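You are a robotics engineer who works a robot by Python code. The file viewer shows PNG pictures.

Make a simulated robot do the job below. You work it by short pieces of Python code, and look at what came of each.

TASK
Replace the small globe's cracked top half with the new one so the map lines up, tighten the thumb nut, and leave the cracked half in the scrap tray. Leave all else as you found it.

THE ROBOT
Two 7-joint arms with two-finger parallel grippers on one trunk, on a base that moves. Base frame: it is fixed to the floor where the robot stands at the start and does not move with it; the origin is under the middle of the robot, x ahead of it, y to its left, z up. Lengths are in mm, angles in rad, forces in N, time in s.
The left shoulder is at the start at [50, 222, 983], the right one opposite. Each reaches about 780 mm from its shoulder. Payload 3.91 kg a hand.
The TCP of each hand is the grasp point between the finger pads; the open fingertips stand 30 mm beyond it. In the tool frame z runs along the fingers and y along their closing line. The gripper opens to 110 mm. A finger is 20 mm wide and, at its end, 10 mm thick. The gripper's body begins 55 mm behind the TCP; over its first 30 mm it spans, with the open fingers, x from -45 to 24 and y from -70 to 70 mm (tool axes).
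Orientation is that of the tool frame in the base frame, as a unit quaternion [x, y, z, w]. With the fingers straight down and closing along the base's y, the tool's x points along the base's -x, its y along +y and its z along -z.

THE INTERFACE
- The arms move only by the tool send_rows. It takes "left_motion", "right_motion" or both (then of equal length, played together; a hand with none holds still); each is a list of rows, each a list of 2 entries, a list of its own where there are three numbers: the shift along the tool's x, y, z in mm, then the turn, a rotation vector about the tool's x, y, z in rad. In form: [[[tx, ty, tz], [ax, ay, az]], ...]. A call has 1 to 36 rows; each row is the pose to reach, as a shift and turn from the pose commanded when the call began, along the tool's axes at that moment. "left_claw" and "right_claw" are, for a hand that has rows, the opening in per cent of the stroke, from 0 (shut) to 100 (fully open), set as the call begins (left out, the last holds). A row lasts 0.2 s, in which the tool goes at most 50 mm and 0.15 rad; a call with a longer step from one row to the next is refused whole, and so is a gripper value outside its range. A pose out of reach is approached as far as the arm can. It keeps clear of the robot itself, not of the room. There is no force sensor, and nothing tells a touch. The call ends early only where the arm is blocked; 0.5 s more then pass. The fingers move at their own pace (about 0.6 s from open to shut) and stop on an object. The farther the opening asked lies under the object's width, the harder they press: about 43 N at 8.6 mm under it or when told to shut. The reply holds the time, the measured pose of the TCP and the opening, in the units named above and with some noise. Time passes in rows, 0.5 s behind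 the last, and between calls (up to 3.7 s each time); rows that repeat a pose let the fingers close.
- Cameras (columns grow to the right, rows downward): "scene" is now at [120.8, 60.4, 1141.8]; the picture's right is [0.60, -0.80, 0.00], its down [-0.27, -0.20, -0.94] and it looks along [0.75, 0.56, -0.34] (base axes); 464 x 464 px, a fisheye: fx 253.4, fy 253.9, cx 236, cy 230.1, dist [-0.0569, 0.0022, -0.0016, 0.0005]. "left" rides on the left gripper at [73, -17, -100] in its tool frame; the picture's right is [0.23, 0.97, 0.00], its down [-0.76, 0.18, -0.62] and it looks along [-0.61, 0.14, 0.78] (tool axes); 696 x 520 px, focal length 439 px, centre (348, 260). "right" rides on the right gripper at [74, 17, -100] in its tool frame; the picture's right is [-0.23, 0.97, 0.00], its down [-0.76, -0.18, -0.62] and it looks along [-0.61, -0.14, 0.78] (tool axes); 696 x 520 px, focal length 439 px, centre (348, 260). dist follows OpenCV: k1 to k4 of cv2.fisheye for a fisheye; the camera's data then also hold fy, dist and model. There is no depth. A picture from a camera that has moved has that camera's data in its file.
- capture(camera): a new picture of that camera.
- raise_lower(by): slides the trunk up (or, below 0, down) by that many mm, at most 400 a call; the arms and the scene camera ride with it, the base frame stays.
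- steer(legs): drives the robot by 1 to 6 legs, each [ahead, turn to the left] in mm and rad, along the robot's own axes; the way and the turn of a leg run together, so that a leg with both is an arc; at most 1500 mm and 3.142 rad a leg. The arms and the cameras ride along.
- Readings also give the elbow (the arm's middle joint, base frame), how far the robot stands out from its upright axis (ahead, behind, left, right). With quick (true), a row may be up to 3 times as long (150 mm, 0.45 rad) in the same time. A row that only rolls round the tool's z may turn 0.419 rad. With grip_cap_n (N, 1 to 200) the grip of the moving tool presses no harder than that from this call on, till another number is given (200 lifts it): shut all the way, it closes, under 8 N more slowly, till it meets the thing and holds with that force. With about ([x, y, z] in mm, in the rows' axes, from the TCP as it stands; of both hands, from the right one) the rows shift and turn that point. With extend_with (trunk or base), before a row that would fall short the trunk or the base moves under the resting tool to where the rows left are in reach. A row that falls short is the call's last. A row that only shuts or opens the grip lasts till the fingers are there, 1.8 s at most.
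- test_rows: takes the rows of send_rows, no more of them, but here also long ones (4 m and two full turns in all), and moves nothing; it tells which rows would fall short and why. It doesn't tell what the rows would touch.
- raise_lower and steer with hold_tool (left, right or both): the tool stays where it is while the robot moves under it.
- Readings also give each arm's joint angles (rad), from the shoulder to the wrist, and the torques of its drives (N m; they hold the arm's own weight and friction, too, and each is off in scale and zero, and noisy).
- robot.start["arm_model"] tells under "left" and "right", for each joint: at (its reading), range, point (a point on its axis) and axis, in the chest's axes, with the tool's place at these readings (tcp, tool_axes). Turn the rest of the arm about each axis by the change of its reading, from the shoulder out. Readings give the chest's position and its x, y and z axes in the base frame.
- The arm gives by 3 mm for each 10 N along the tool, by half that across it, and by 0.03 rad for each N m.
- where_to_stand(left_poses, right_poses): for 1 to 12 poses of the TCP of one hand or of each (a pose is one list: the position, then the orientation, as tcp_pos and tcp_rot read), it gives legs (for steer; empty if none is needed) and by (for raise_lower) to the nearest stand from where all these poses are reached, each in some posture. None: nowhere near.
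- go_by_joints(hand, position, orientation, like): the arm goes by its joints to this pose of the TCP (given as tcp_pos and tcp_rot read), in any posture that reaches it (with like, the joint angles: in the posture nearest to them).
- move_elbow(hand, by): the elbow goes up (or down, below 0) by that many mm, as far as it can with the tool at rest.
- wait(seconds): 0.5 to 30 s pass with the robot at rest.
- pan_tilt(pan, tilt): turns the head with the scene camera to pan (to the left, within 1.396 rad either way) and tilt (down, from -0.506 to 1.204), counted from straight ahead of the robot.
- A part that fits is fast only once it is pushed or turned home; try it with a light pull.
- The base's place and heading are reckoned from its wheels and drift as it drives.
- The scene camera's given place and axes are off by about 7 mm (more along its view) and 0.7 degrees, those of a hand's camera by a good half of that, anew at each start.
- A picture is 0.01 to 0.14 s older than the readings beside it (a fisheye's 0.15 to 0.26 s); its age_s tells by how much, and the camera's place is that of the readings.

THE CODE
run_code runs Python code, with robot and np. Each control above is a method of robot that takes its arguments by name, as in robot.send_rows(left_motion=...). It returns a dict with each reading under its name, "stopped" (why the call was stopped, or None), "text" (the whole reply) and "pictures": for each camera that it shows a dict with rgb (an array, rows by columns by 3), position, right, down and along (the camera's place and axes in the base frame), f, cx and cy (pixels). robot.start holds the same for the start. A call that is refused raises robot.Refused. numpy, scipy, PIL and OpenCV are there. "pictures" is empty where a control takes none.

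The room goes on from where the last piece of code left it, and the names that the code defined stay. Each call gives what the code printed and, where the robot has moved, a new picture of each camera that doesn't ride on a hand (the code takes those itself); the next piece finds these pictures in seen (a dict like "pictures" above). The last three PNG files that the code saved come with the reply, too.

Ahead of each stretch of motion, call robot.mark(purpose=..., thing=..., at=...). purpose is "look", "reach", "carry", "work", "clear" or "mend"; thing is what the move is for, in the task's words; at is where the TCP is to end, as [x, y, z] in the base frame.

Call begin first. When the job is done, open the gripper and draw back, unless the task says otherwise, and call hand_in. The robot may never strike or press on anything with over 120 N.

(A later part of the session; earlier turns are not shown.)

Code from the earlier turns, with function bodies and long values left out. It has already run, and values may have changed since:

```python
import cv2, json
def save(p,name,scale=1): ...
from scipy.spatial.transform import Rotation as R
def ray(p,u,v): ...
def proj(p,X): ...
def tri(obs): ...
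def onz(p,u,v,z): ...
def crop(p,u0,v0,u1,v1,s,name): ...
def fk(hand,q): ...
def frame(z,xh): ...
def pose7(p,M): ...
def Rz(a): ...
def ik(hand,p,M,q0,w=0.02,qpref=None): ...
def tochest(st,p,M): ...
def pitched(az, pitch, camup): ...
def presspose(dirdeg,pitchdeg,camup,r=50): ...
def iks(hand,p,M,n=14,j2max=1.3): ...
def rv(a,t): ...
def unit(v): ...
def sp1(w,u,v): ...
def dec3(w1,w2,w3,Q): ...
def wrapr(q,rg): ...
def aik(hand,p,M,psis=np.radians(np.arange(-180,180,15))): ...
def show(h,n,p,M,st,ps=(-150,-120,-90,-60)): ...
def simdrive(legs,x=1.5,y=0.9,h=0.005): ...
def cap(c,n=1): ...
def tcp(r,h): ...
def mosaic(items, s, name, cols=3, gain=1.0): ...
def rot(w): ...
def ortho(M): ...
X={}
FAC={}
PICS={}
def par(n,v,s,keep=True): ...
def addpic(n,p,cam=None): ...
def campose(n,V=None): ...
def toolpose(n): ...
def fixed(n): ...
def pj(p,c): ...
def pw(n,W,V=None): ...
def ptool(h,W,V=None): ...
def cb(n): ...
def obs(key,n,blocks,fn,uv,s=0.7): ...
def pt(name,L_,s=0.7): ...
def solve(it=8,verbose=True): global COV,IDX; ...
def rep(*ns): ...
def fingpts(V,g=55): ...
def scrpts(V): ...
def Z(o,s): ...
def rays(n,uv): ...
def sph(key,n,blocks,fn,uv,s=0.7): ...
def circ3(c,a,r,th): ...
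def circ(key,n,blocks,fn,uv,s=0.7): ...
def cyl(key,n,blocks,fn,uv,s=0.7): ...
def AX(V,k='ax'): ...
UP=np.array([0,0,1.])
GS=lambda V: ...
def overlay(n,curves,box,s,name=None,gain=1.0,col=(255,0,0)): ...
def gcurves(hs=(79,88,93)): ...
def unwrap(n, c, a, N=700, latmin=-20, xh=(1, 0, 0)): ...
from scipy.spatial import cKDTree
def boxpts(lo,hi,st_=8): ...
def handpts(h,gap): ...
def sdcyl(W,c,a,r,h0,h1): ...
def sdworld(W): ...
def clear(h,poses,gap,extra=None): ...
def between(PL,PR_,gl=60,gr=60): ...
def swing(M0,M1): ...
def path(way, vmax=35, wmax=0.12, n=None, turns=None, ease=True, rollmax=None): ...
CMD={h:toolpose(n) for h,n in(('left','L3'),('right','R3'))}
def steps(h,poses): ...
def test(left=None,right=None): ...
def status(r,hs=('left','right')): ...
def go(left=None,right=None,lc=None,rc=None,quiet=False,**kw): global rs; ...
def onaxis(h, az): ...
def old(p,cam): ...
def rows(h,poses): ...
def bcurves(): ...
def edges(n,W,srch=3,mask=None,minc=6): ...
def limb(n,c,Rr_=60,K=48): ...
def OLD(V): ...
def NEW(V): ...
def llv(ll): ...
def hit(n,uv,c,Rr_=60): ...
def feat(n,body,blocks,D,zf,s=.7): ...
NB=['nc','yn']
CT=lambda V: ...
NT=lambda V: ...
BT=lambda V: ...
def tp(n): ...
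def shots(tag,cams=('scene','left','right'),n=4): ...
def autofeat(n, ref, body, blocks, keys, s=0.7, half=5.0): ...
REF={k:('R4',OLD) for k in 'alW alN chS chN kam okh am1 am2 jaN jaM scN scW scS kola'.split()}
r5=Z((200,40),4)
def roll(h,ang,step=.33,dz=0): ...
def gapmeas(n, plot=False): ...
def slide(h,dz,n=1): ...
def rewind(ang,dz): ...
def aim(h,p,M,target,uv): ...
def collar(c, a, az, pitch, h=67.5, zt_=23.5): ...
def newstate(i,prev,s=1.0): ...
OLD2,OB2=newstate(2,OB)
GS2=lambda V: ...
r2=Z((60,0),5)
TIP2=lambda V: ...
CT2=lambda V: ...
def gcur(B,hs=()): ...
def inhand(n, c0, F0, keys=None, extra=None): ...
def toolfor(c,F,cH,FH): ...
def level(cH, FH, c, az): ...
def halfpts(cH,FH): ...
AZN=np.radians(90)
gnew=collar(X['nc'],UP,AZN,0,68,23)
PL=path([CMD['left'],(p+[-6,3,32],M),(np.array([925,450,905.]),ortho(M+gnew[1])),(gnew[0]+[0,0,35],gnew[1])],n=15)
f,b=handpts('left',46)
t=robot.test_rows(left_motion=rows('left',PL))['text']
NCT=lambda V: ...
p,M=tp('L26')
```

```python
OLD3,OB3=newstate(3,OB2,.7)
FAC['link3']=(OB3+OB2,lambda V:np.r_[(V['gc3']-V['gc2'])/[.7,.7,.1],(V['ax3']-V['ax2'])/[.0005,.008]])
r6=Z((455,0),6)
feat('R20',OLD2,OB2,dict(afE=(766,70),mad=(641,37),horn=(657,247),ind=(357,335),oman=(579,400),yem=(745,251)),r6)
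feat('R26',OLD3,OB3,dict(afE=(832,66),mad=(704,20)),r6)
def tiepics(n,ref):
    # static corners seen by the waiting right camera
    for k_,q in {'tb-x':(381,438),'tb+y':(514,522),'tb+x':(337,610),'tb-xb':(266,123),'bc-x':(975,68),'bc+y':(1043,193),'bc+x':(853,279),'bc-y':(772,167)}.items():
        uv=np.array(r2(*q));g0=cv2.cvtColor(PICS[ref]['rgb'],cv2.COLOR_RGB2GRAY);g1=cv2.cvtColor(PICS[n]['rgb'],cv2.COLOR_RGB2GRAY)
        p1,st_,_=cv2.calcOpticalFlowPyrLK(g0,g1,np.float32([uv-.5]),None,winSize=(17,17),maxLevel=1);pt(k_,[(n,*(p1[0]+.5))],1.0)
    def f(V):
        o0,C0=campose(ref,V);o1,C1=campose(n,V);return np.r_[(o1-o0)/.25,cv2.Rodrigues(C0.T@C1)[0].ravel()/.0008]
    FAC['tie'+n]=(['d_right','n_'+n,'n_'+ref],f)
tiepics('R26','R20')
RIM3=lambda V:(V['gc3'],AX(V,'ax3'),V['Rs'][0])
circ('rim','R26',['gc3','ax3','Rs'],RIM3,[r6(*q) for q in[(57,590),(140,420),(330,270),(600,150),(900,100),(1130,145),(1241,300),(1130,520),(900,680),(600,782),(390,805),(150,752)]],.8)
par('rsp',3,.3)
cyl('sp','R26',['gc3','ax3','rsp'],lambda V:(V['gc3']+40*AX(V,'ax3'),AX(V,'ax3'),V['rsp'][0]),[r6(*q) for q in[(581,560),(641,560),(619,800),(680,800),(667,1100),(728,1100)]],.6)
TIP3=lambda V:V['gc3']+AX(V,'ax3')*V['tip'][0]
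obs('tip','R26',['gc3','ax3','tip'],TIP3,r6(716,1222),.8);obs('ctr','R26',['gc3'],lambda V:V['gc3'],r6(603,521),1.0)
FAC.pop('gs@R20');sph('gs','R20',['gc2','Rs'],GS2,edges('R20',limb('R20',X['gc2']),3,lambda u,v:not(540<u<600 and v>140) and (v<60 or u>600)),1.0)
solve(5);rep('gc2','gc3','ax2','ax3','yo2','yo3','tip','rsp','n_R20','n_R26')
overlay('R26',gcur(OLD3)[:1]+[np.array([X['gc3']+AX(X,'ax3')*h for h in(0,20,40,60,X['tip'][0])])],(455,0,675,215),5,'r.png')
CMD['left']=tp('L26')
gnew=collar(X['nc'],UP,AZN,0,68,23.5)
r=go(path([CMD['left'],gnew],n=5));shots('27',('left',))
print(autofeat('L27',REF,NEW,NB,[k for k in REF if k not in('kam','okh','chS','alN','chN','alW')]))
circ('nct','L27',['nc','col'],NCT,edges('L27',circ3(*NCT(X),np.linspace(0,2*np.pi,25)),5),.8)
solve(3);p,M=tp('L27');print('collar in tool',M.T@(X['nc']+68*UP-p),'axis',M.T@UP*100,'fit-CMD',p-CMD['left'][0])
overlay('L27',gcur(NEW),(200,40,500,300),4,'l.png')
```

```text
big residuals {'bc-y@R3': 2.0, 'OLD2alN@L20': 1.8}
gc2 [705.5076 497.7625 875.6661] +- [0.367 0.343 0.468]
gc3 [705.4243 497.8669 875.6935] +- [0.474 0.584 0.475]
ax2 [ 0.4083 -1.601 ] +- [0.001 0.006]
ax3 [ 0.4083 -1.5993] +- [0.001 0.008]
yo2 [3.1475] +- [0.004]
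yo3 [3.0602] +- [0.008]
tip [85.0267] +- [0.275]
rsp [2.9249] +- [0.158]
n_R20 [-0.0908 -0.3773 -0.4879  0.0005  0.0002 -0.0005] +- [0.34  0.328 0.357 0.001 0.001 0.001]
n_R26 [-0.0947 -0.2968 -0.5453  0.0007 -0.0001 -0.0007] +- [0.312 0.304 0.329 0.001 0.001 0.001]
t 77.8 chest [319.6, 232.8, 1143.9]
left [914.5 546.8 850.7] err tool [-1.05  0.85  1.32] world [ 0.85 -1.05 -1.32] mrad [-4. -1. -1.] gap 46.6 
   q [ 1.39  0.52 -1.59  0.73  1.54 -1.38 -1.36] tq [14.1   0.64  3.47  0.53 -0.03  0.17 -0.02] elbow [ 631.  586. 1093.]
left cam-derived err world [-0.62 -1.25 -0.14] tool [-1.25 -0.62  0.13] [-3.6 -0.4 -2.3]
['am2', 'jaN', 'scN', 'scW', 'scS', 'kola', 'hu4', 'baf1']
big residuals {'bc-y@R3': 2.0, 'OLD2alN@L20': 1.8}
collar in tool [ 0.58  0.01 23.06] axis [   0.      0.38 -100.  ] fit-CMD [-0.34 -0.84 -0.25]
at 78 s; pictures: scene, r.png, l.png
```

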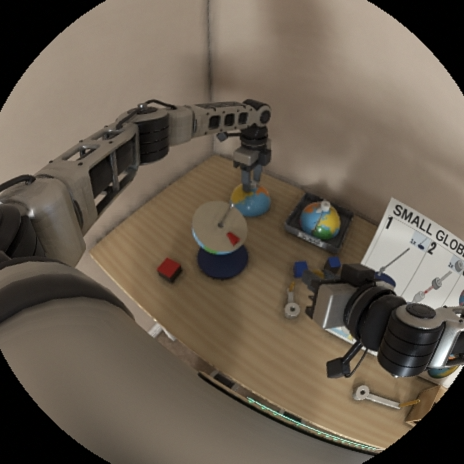

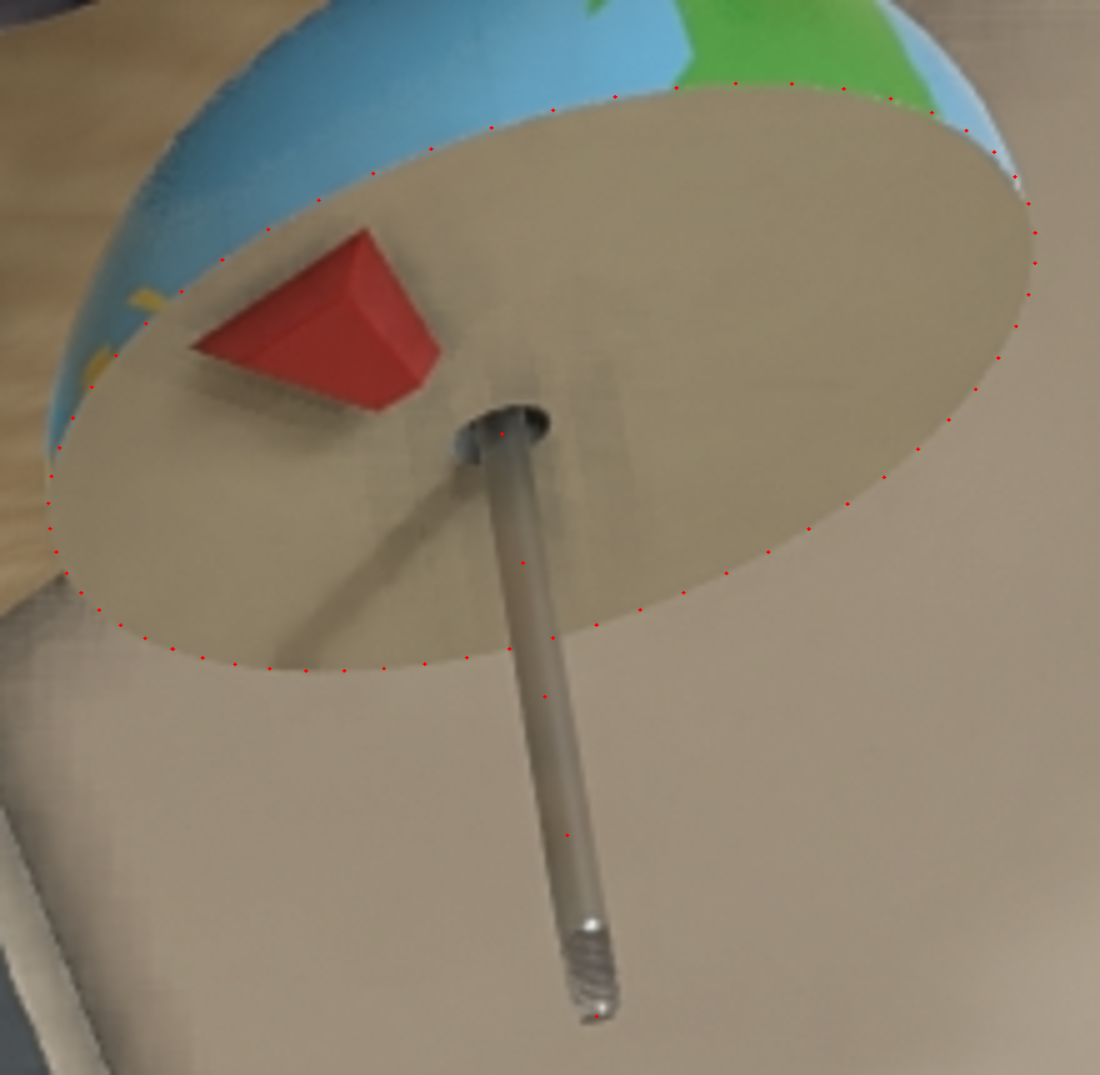

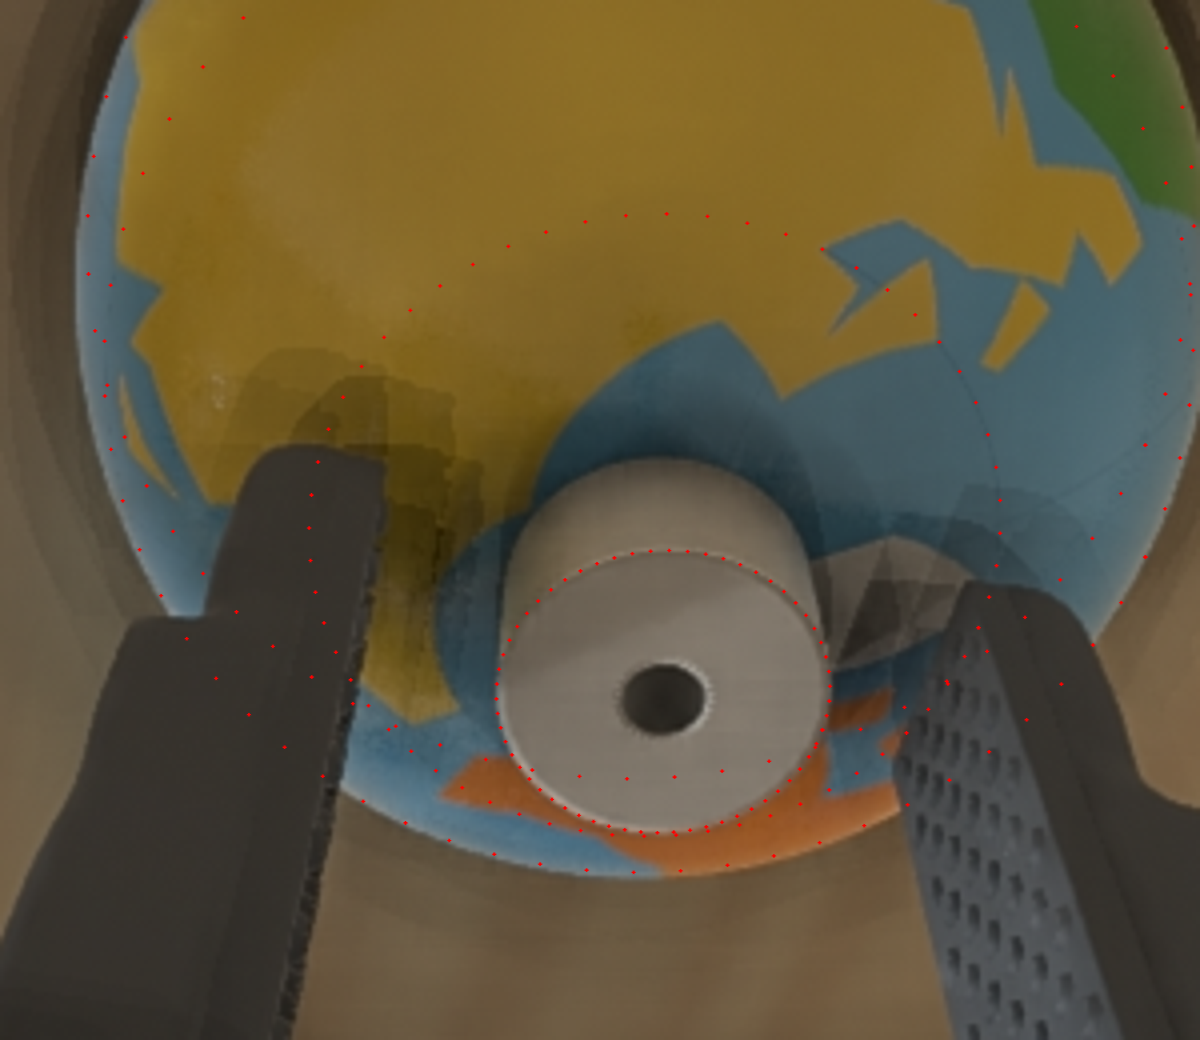

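```python
r=go([CMD['left']],lc=0,grip_cap_n=25)
shots('28',('left',))
p,M=tp('L27');c,F=NEW(X)
for k_,q in dict(bal=(822,249),spa=(1110,285),eng=(1027,280),sco=(997,372)).items():
    feat('L27',NEW,NB,{k_:q},r5);REF[k_]=('L27',NEW)
for k_ in ('afE','mad','horn','ind','oman','yem'): REF[k_]=('R20',OLD2)
KN=['scN','scW','scS','kola','bal','spa','eng','sco','jaN']
cH,FH,BH=inhand('L28',M.T@(c-p),M.T@F,KN);print(cH,FH[:,2]*100)
overlay('L28',gcur(BH),(200,40,500,300),4,'l.png')
```

```text
t 79.0 chest [319.5, 232.8, 1143.9]
left [914.2 547.3 850.7] err tool [-0.55  0.55  1.32] world [ 0.55 -0.55 -1.32] mrad [-4. -1. -1.] gap 25.0 
   q [ 1.39  0.52 -1.59  0.73  1.54 -1.38 -1.36] tq [13.97  0.99  3.5   0.3  -0.02  0.18 -0.04] elbow [ 635.  587. 1094.]
left cam-derived err world [-0.89 -0.75 -0.13] tool [-0.75 -0.89  0.13] [-4.2 -0.3 -1.9]
['scN', 'scW', 'scS', 'kola', 'bal', 'spa', 'eng', 'sco', 'jaN']
ihL28 [-0.6572 -0.1559  0.1869  0.0012  0.0004 -0.0021] +- [0.434 0.277 0.545 0.003 0.005 0.004]
[-0.07 -0.41 91.24] [  -0.03    0.5  -100.  ]
at 79 s; pictures: scene, l.png
```

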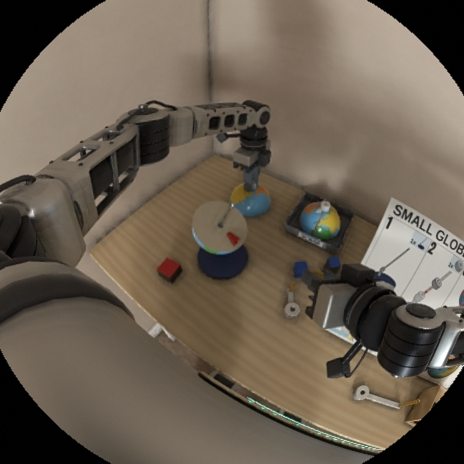

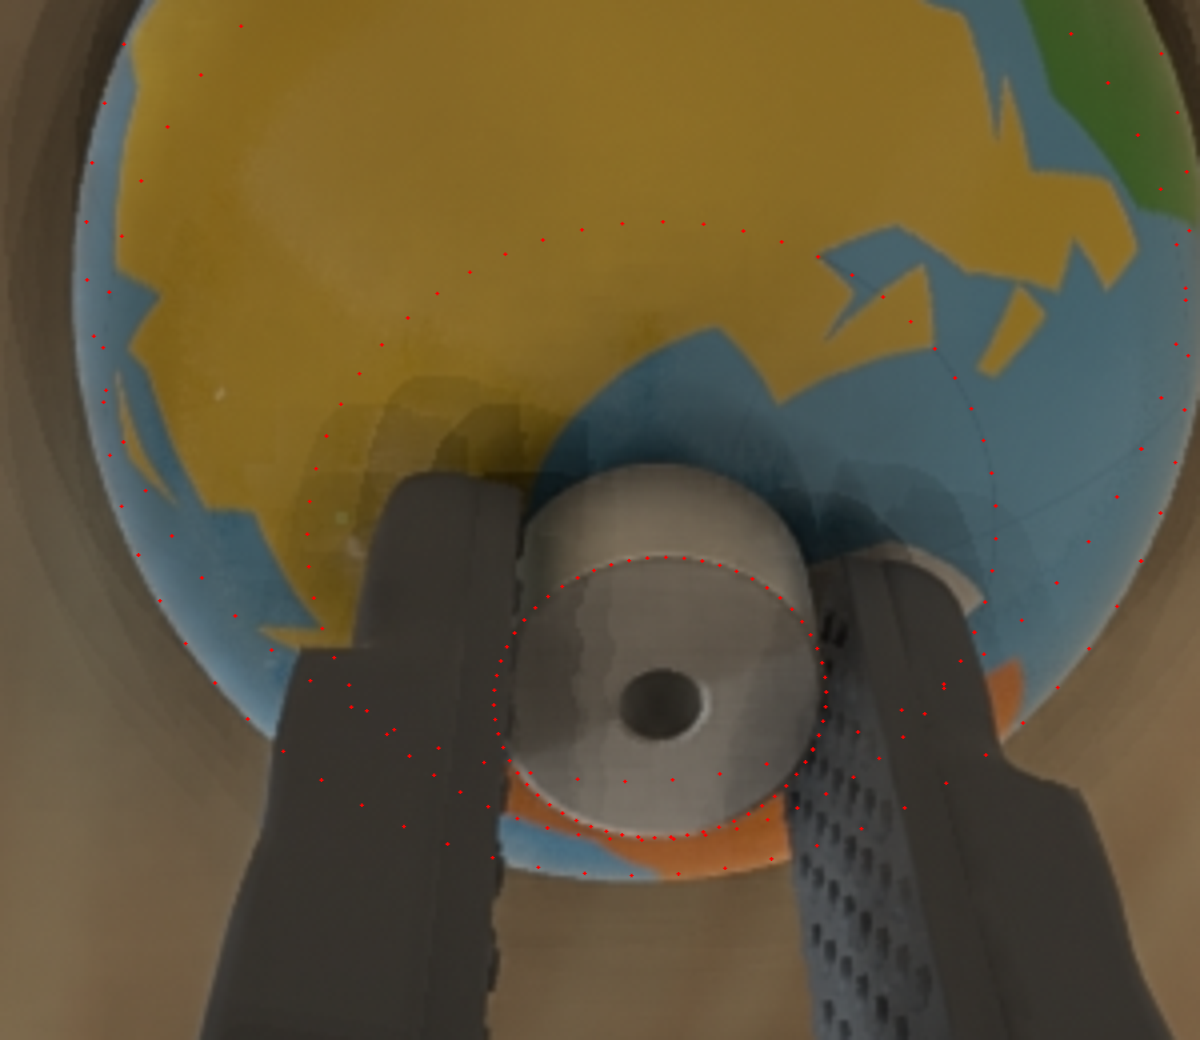

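```python
def seat(h,B=None):
    c,F=(B or OLD3)(X);return toolfor(c+F[:,2]*h,F,cH,FH)
CMD['left']=tp('L27')
p,M=CMD['left'];T1=seat(95);a=AX(X,'ax3')
def slerp(M0,M1,s): return M0@rot(R.from_matrix(M0.T@M1).as_rotvec()*s)
def viac(c,s): Mm=slerp(M,T1[1],s);return np.array(c,float)-Mm@cH,Mm
PL=path([CMD['left'],viac([910,546,795],.04),viac([865,515,905],.42),viac([785,473,972],.8),viac(X['gc3']+a*107+[14,0,0],.99),T1],n=26)
hp=halfpts(cH,FH);sp=np.array([X['gc3']+a*h for h in np.linspace(0,85,18)])
print(steps('left',PL),clear('left',PL,25,hp),between(PL,[CMD['right']]*len(PL),25,25))
print([round(float(cKDTree(hp@M_.T+p_).query(sp)[0].min())) for p_,M_ in PL])
print([round(float(((p_+M_@cH)-TIP3(X))@(M_@FH[:,2]))) for p_,M_ in PL])
t=robot.test_rows(left_motion=rows('left',PL+[seat(60),seat(30),seat(0)]))['text'];print(t)
```

```text
(np.float64(20.7), 0.109) {'f.new': -2, 'x.globe': 33, 'x.nut': 2, 'x.table': 10, 'x.new': -47} 81
[178, 168, 158, 150, 142, 135, 129, 123, 116, 110, 103, 96, 89, 81, 73, 64, 55, 45, 35, 24, 16, 16, 19, 22, 18, 14]
[-184, -166, -151, -139, -129, -119, -111, -102, -94, -86, -76, -66, -55, -44, -33, -22, -12, -4, 3, 7, 11, 15, 19, 21, 18, 10]
every row is in reach
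at 79 s; pictures: scene
```

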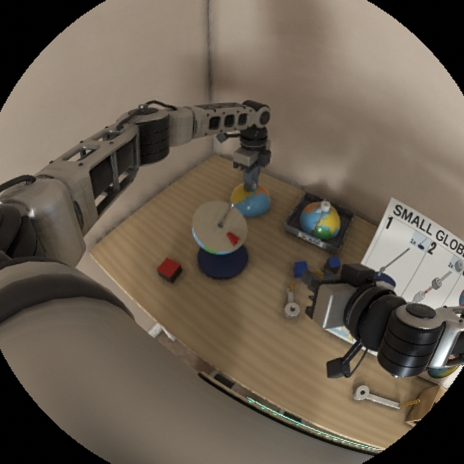

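```python
PL=path([CMD['left'],viac([910,546,795],.04),viac([865,515,912],.42),viac([785,473,982],.8),viac(X['gc3']+a*110+[14,0,0],.99),T1],n=26)
print(steps('left',PL),min(round(float(cKDTree(hp@M_.T+p_).query(sp)[0].min())) for p_,M_ in PL[:-2]))
robot.mark(purpose="carry",thing="new top half",at=[float(x) for x in seat(0)[0]])
r=go(PL);shots('29')
p,M=toolpose('L29');BL=lambda V:(p+M@cH,M@FH)
overlay('L29',gcur(BL),(0,0,696,400),2,'l.png');overlay('R29',gcur(BL)+gcur(OLD3)[:1],(400,0,696,330),4,'r.png');overlay('S29',[],(180,150,300,280),8,'s.png')
```

```text
(np.float64(20.7), 0.111) 24
t 84.6 chest [319.5, 233.9, 1144.3]
left [ 703.1  425.4 1044.3] err tool [-0.22  0.53  2.79] world [-0.09  1.64 -2.33] mrad [ 0. -4.  4.] gap 25.0 
   q [ 2.12  0.61 -1.95  1.97  1.82 -1.75  1.83] tq [ 9.59 -0.82  4.77 -1.88 -0.09 -0.29 -0.09] elbow [ 588.  610. 1270.]
left cam-derived err world [-0.47  1.49 -1.56] tool [-0.    0.89  2.02] [ 0.6 -3.6  3. ]
right cam-derived err world [2.12 1.73 1.35] tool [-2.75  0.28  1.28] [-2.5  3.6 -3. ]
at 85 s; pictures: scene, l.png, r.png, s.png
```

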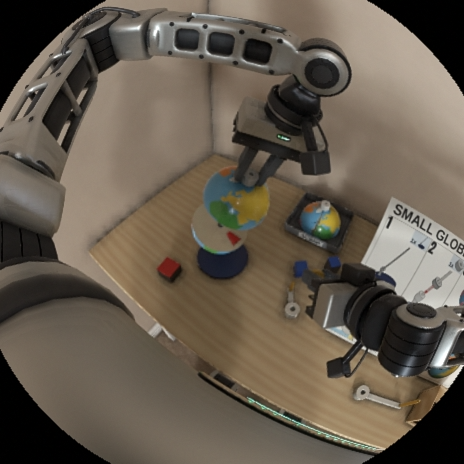

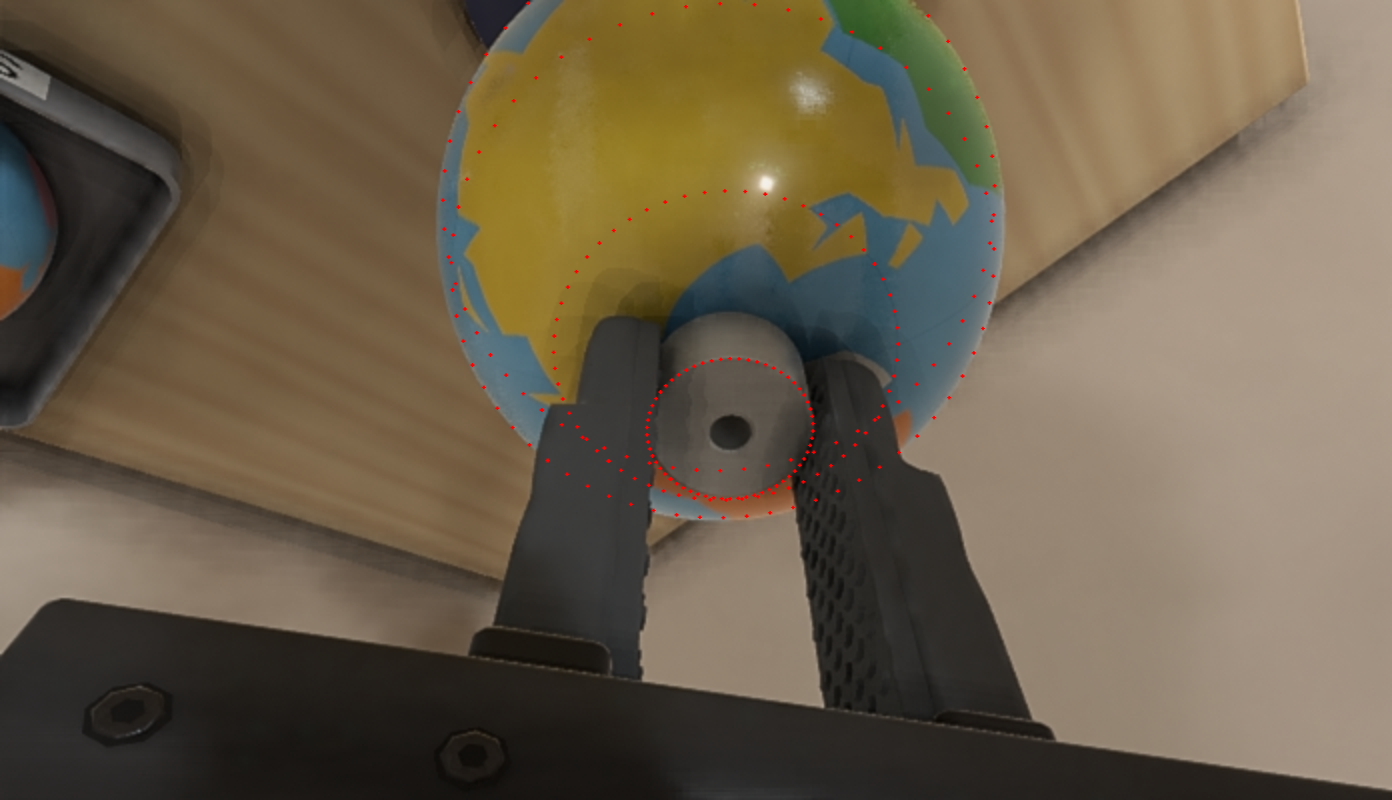

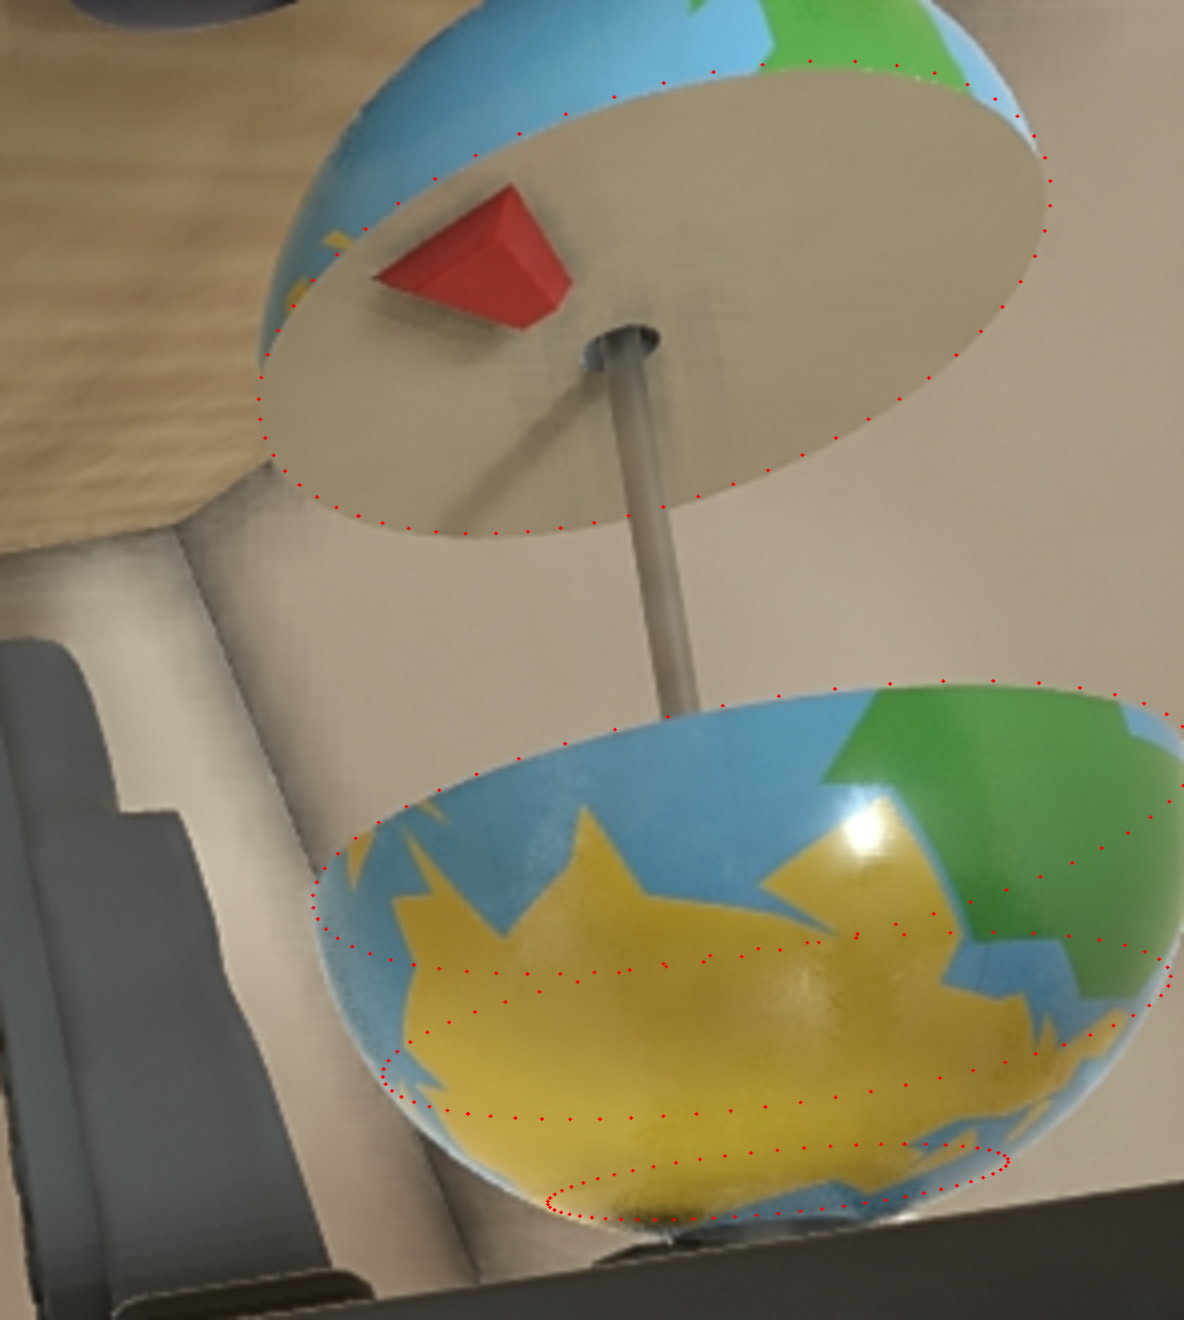

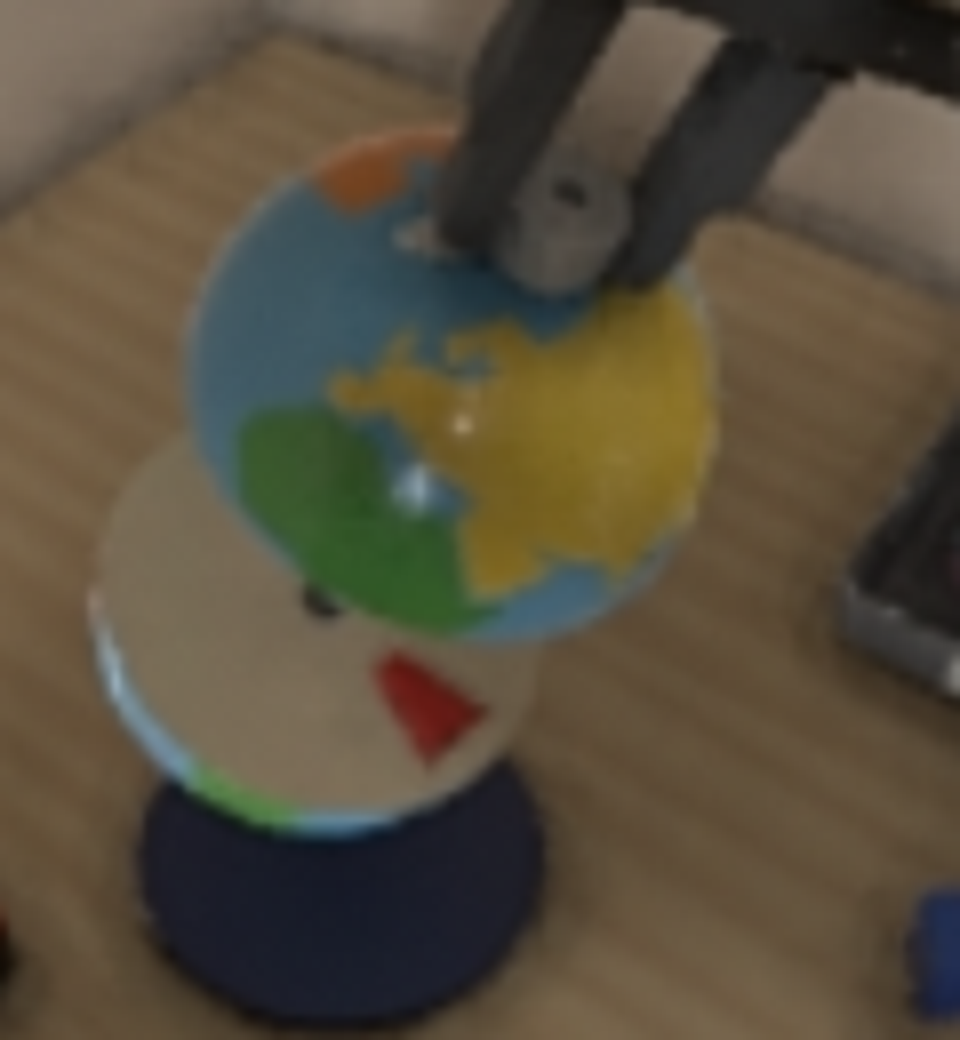

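```python
def heldfit(tag,hand_feats=None):
    nL,nR='L'+tag,'R'+tag;tiepics(nR,'R20');p,M=toolpose(nL);c0,F0=p+M@cH,M@FH;nm='hw'+tag
    par(nm,np.zeros(6),[1.1]*3+[.004,.004,.006],keep=False)
    def B(V): return c0+V[nm][:3],rot(V[nm][3:])@F0
    B.__name__=nm
    solve(1,False)
    print(autofeat(nR,REF,B,[nm],['horn','ind','oman','scN','scW','scS','kola','bal']))
    if hand_feats: feat(nR,B,[nm],*hand_feats)
    solve(2,False);c,F=B(X);o,_=campose(nR)
    W=circ3(c,F[:,2],60,np.linspace(0,2*np.pi,49));W=W[(W-c)@unit(o-c)>12];W=W[np.argsort(pw(nR,W)[:,0])]
    circ('rim',nR,[nm,'Rs'],lambda V:(B(V)[0],B(V)[1][:,2],V['Rs'][0]),edges(nR,W,2.5),.8)
    W=limb(nR,c,K=60);ok=(W-c)@F[:,2]>4;q=pw(nR,W)[ok]
    sph('gs',nR,[nm,'Rs'],lambda V:(B(V)[0],V['Rs'][0]),edges(nR,W,2.5,lambda u,v:np.abs(q-[u,v]).sum(1).min()<.1 and v<295 and abs(u-pw(nR,c+60*F[:,2])[0,0])>35),1.0)
    solve(3);rep(nm);c,F=B(X);c3,F3=OLD3(X);G=frame(F3[:,2],[1,0,0])
    print('centre off spindle (x, uphill, along)',G.T@(c-c3),'turn mrad',G.T@R.from_matrix(F@F3.T).as_rotvec()*1000)
    return B
B29=heldfit('29')
overlay('R29',gcur(B29)[:1]+gcur(OLD3)[:1],(400,0,696,330),4,'r.png')
```

```text
['ind', 'oman', 'scN', 'scS', 'kola', 'bal']
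big residuals {'bc-x@R3': 1.6, 'bc-y@R3': 2.0, 'OLD2alN@L20': 1.8}
hw29 [ 0.7145  0.9668  0.1746 -0.0005  0.0008  0.0021] +- [0.504 0.566 0.458 0.003 0.003 0.005]
centre off spindle (x, uphill, along) [ 0.58  1.83 92.54] turn mrad [ 0.9  -1.68 -0.57]
at 85 s; pictures: r.png
```

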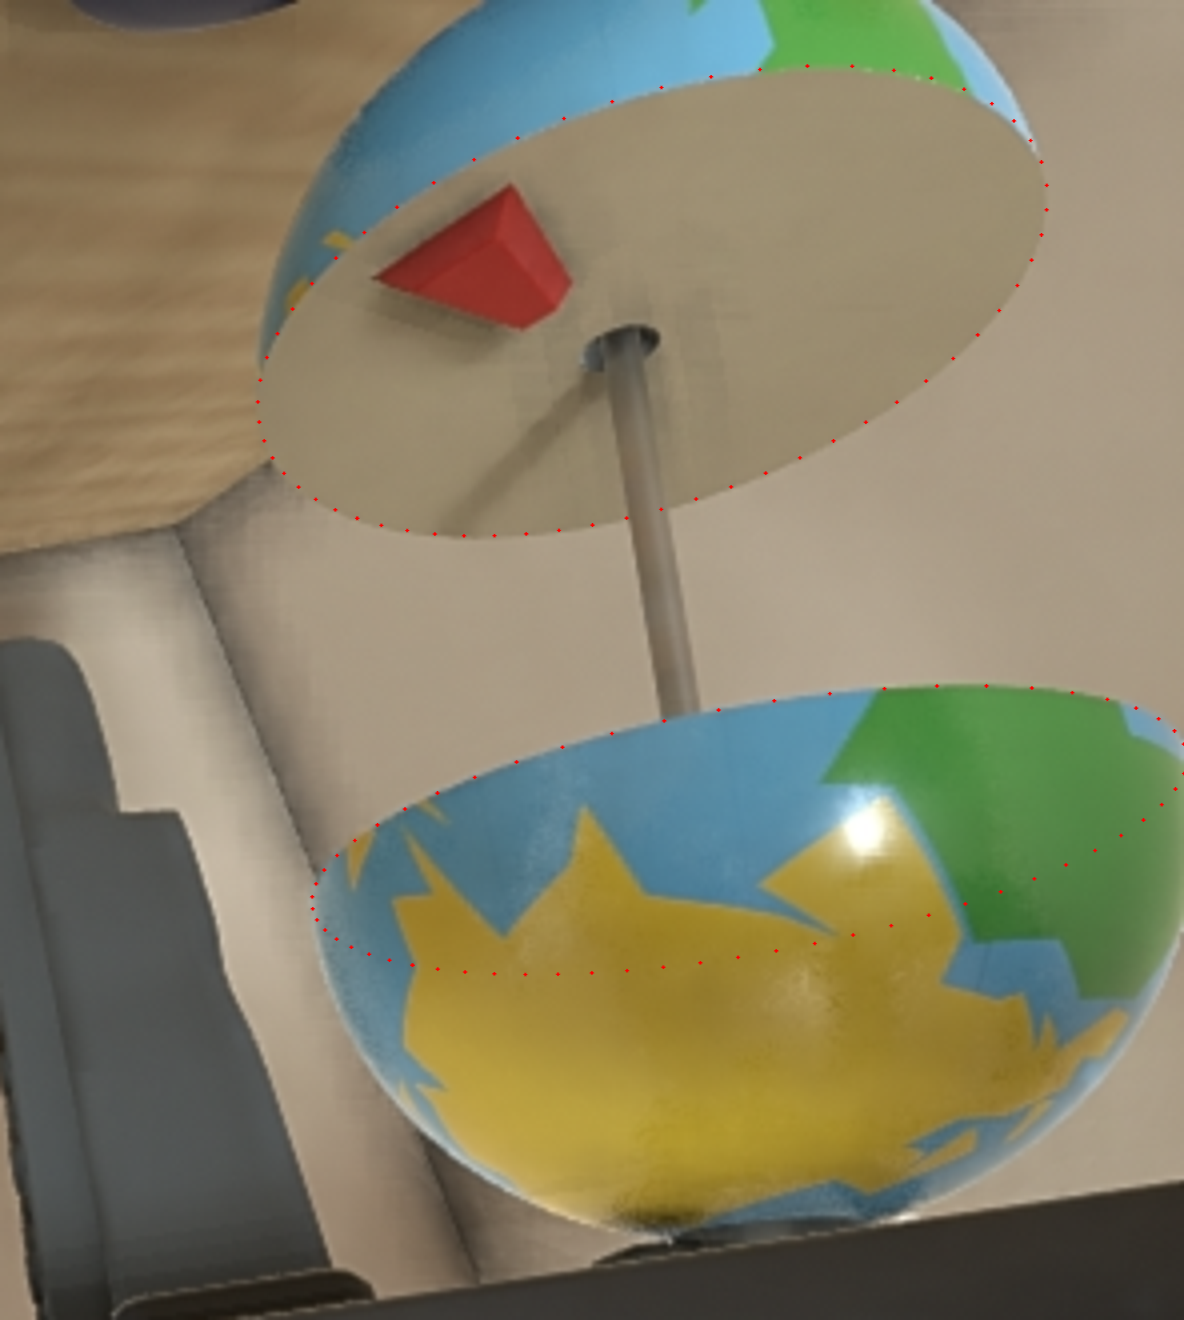

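```python
a=AX(X,'ax3');G=frame(a,[1,0,0]);p,M=CMD['left']
p1=p-G[:,0]*.45-G[:,1]*1.5
PL=[(p1-a*s,M) for s in(2,5,8,11,14,18,23)]
r=go(PL);shots('30',('left','right'))
B30=heldfit('30')
overlay('R30',gcur(B30)[:1]+gcur(OLD3)[:1],(400,0,696,330),4,'r.png')
```

```text
t 86.4 chest [319.5, 234.0, 1143.8]
left [ 702.7  432.5 1021.3] err tool [ 0.59 -0.26  3.71] world [-0.31  0.98 -3.62] mrad [-6. -6.  4.] gap 25.0 
   q [ 2.09  0.61 -2.    2.    1.78 -1.71  1.84] tq [ 9.76 -0.96  5.13 -1.24  0.03  0.49  0.02] elbow [ 591.  613. 1263.]
left cam-derived err world [-1.7   0.44 -2.37] tool [1.75 0.5  2.33] [-7.  -6.3  4.7]
right cam-derived err world [2.11 1.74 1.37] tool [-2.77  0.29  1.27] [-2.5  3.5 -3.2]
['horn', 'ind', 'oman', 'scN', 'scS', 'kola', 'bal']
big residuals {'bc-x@R3': 1.6, 'bc-y@R3': 2.0, 'OLD2alN@L20': 1.9}
hw30 [ 1.7949  0.1739  0.1696  0.0014 -0.0036 -0.0011] +- [0.446 0.53  0.422 0.003 0.003 0.004]
centre off spindle (x, uphill, along) [-0.09 -0.97 69.41] turn mrad [10.69 -5.15 -2.4 ]
at 86 s; pictures: scene, r.png
```

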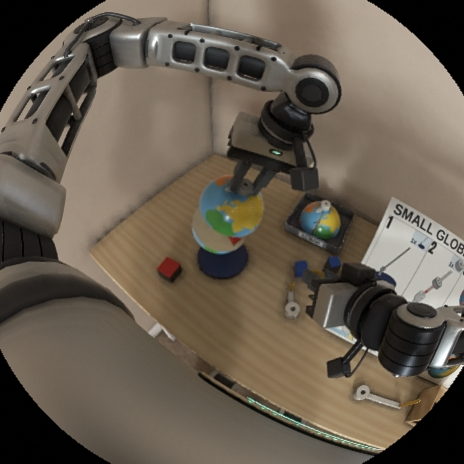

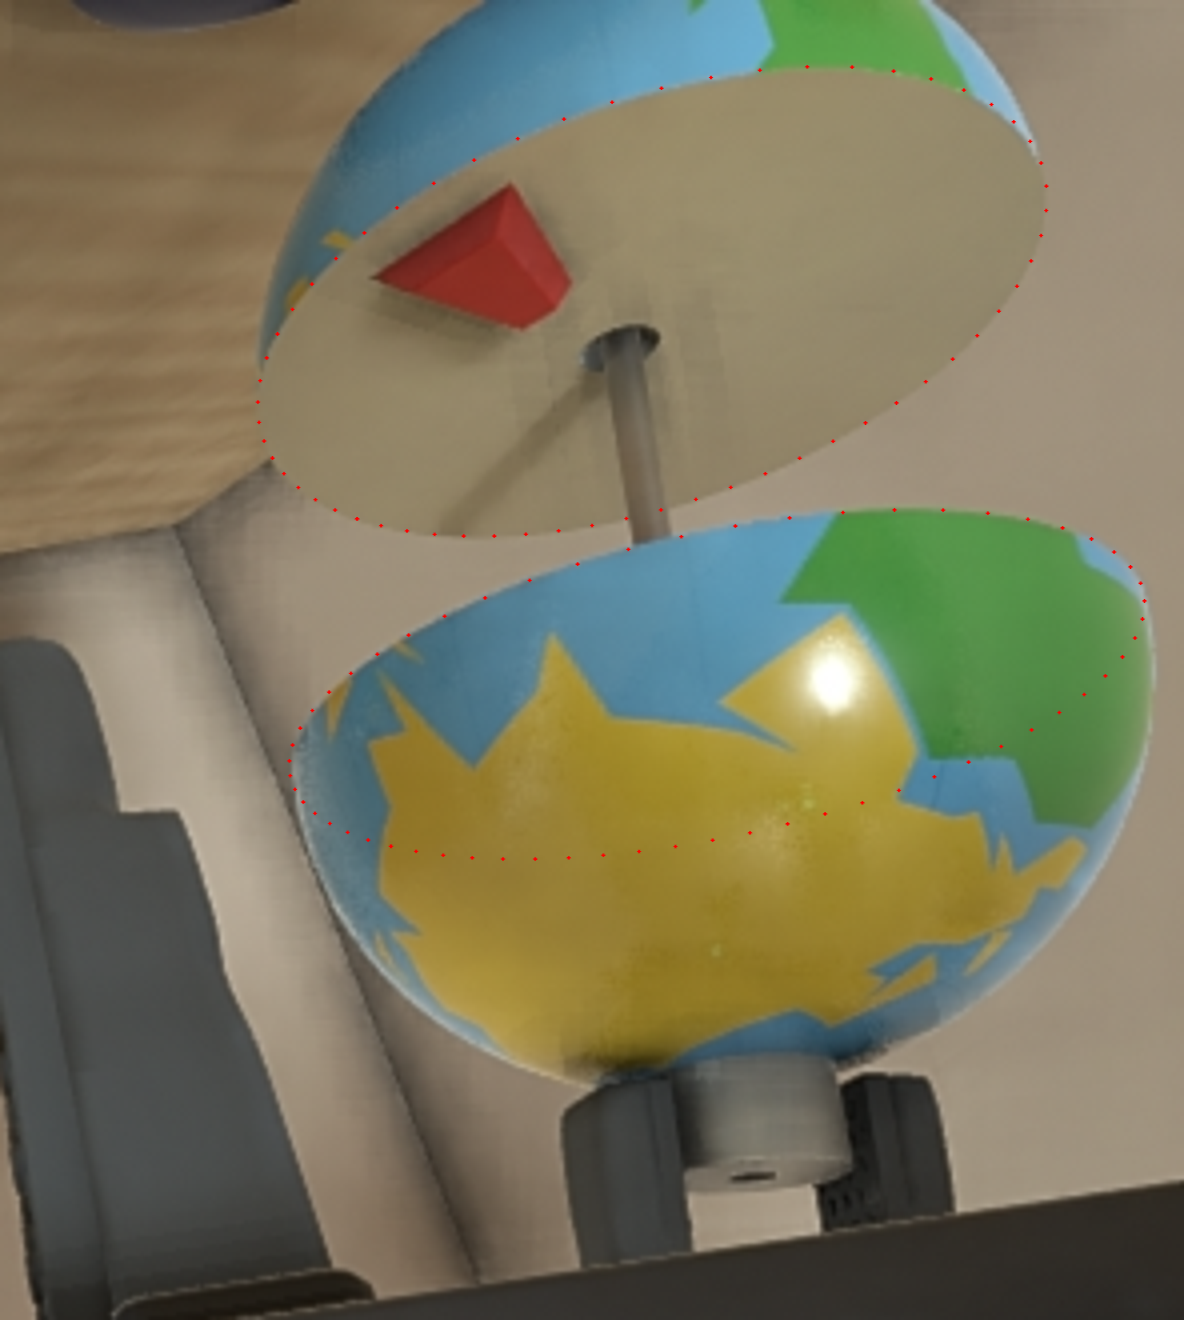

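```python
p,M=CMD['left'];p1=p+G[:,1]*.6
PL=[(p1-a*s,M) for s in(4,10,17,24,31,38,44,50,54)]
r=go(PL);shots('31',('left','right'))
B31=heldfit('31')
overlay('R31',[],(440,0,696,260),5,'r.png')
```

```text
t 88.7 chest [319.3, 233.9, 1143.9]
left [704.3 454.3 975.3] err tool [-0.89  0.12  0.6 ] world [ 0.67  0.79 -0.3 ] mrad [-2. -3.  6.] gap 25.0 
   q [ 2.    0.68 -2.06  2.03  1.65 -1.63  1.84] tq [ 9.   -0.95  4.56 -0.54 -0.2   0.35 -0.07] elbow [ 592.  631. 1236.]
left cam-derived err world [-0.37  2.15 -0.87] tool [-0.58  1.56  1.66] [-1.  -2.7  4.9]
right cam-derived err world [2.02 1.63 1.49] tool [-2.77  0.29  1.09] [-2.4  3.4 -3.2]
['horn', 'ind', 'oman', 'scN', 'scW', 'scS', 'kola', 'bal']
big residuals {'bc-x@R3': 1.7, 'bc-y@R3': 2.0, 'OLD2alN@L20': 1.9}
hw31 [ 0.8418 -0.111  -0.2626  0.0019  0.0014  0.0069] +- [0.423 0.545 0.41  0.003 0.003 0.004]
centre off spindle (x, uphill, along) [ 0.39  0.7  15.74] turn mrad [4.16 2.33 4.07]
at 89 s; pictures: scene, r.png
```

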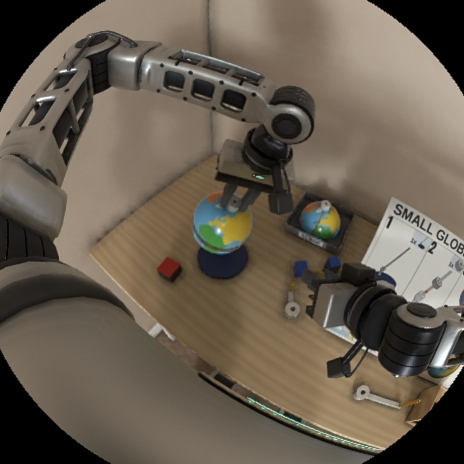

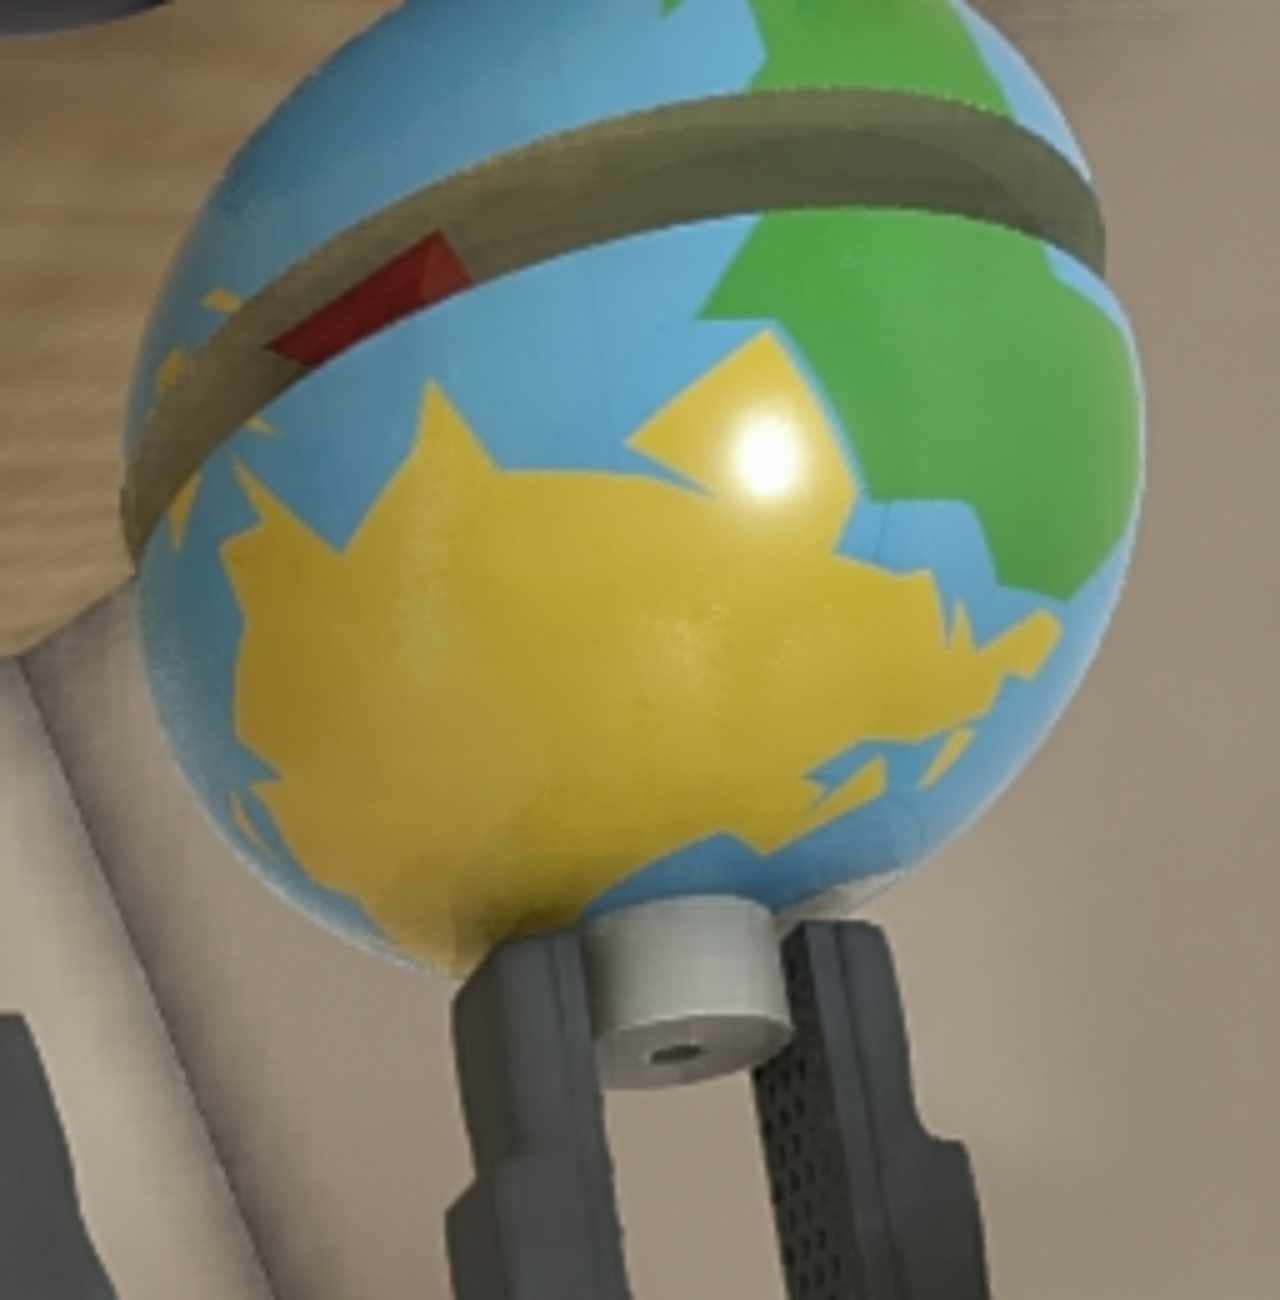

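```python
p,M=CMD['left'];p1=p-G[:,1]*.4-G[:,0]*.2
PL=[(p1-a*s,M) for s in(3,6.5,10,13,15.5,17.7)]
r=go(PL);shots('32',('left','right'))
overlay('R32',[],(440,0,696,260),5,'r.png');overlay('L32',[],(200,40,500,300),3,'l.png')
```

```text
t 90.3 chest [319.2, 233.9, 1143.9]
left [703.6 460.  959.1] err tool [ 0.13 -0.14  0.02] world [-0.03 -0.17 -0.1 ] mrad [-2. -4.  4.] gap 25.0 
   q [ 1.98  0.69 -2.09  2.04  1.6  -1.61  1.85] tq [ 7.47 -2.31  4.3  -0.33  0.24  0.81 -0.01] elbow [ 592.  633. 1228.]
left cam-derived err world [-0.61  1.94 -0.6 ] tool [-0.33  1.61  1.33] [-2.8 -5.5  3.6]
right cam-derived err world [1.92 1.74 1.51] tool [-2.76  0.44  1.08] [-2.4  3.2 -3.4]
at 90 s; pictures: scene, r.png, l.png
```

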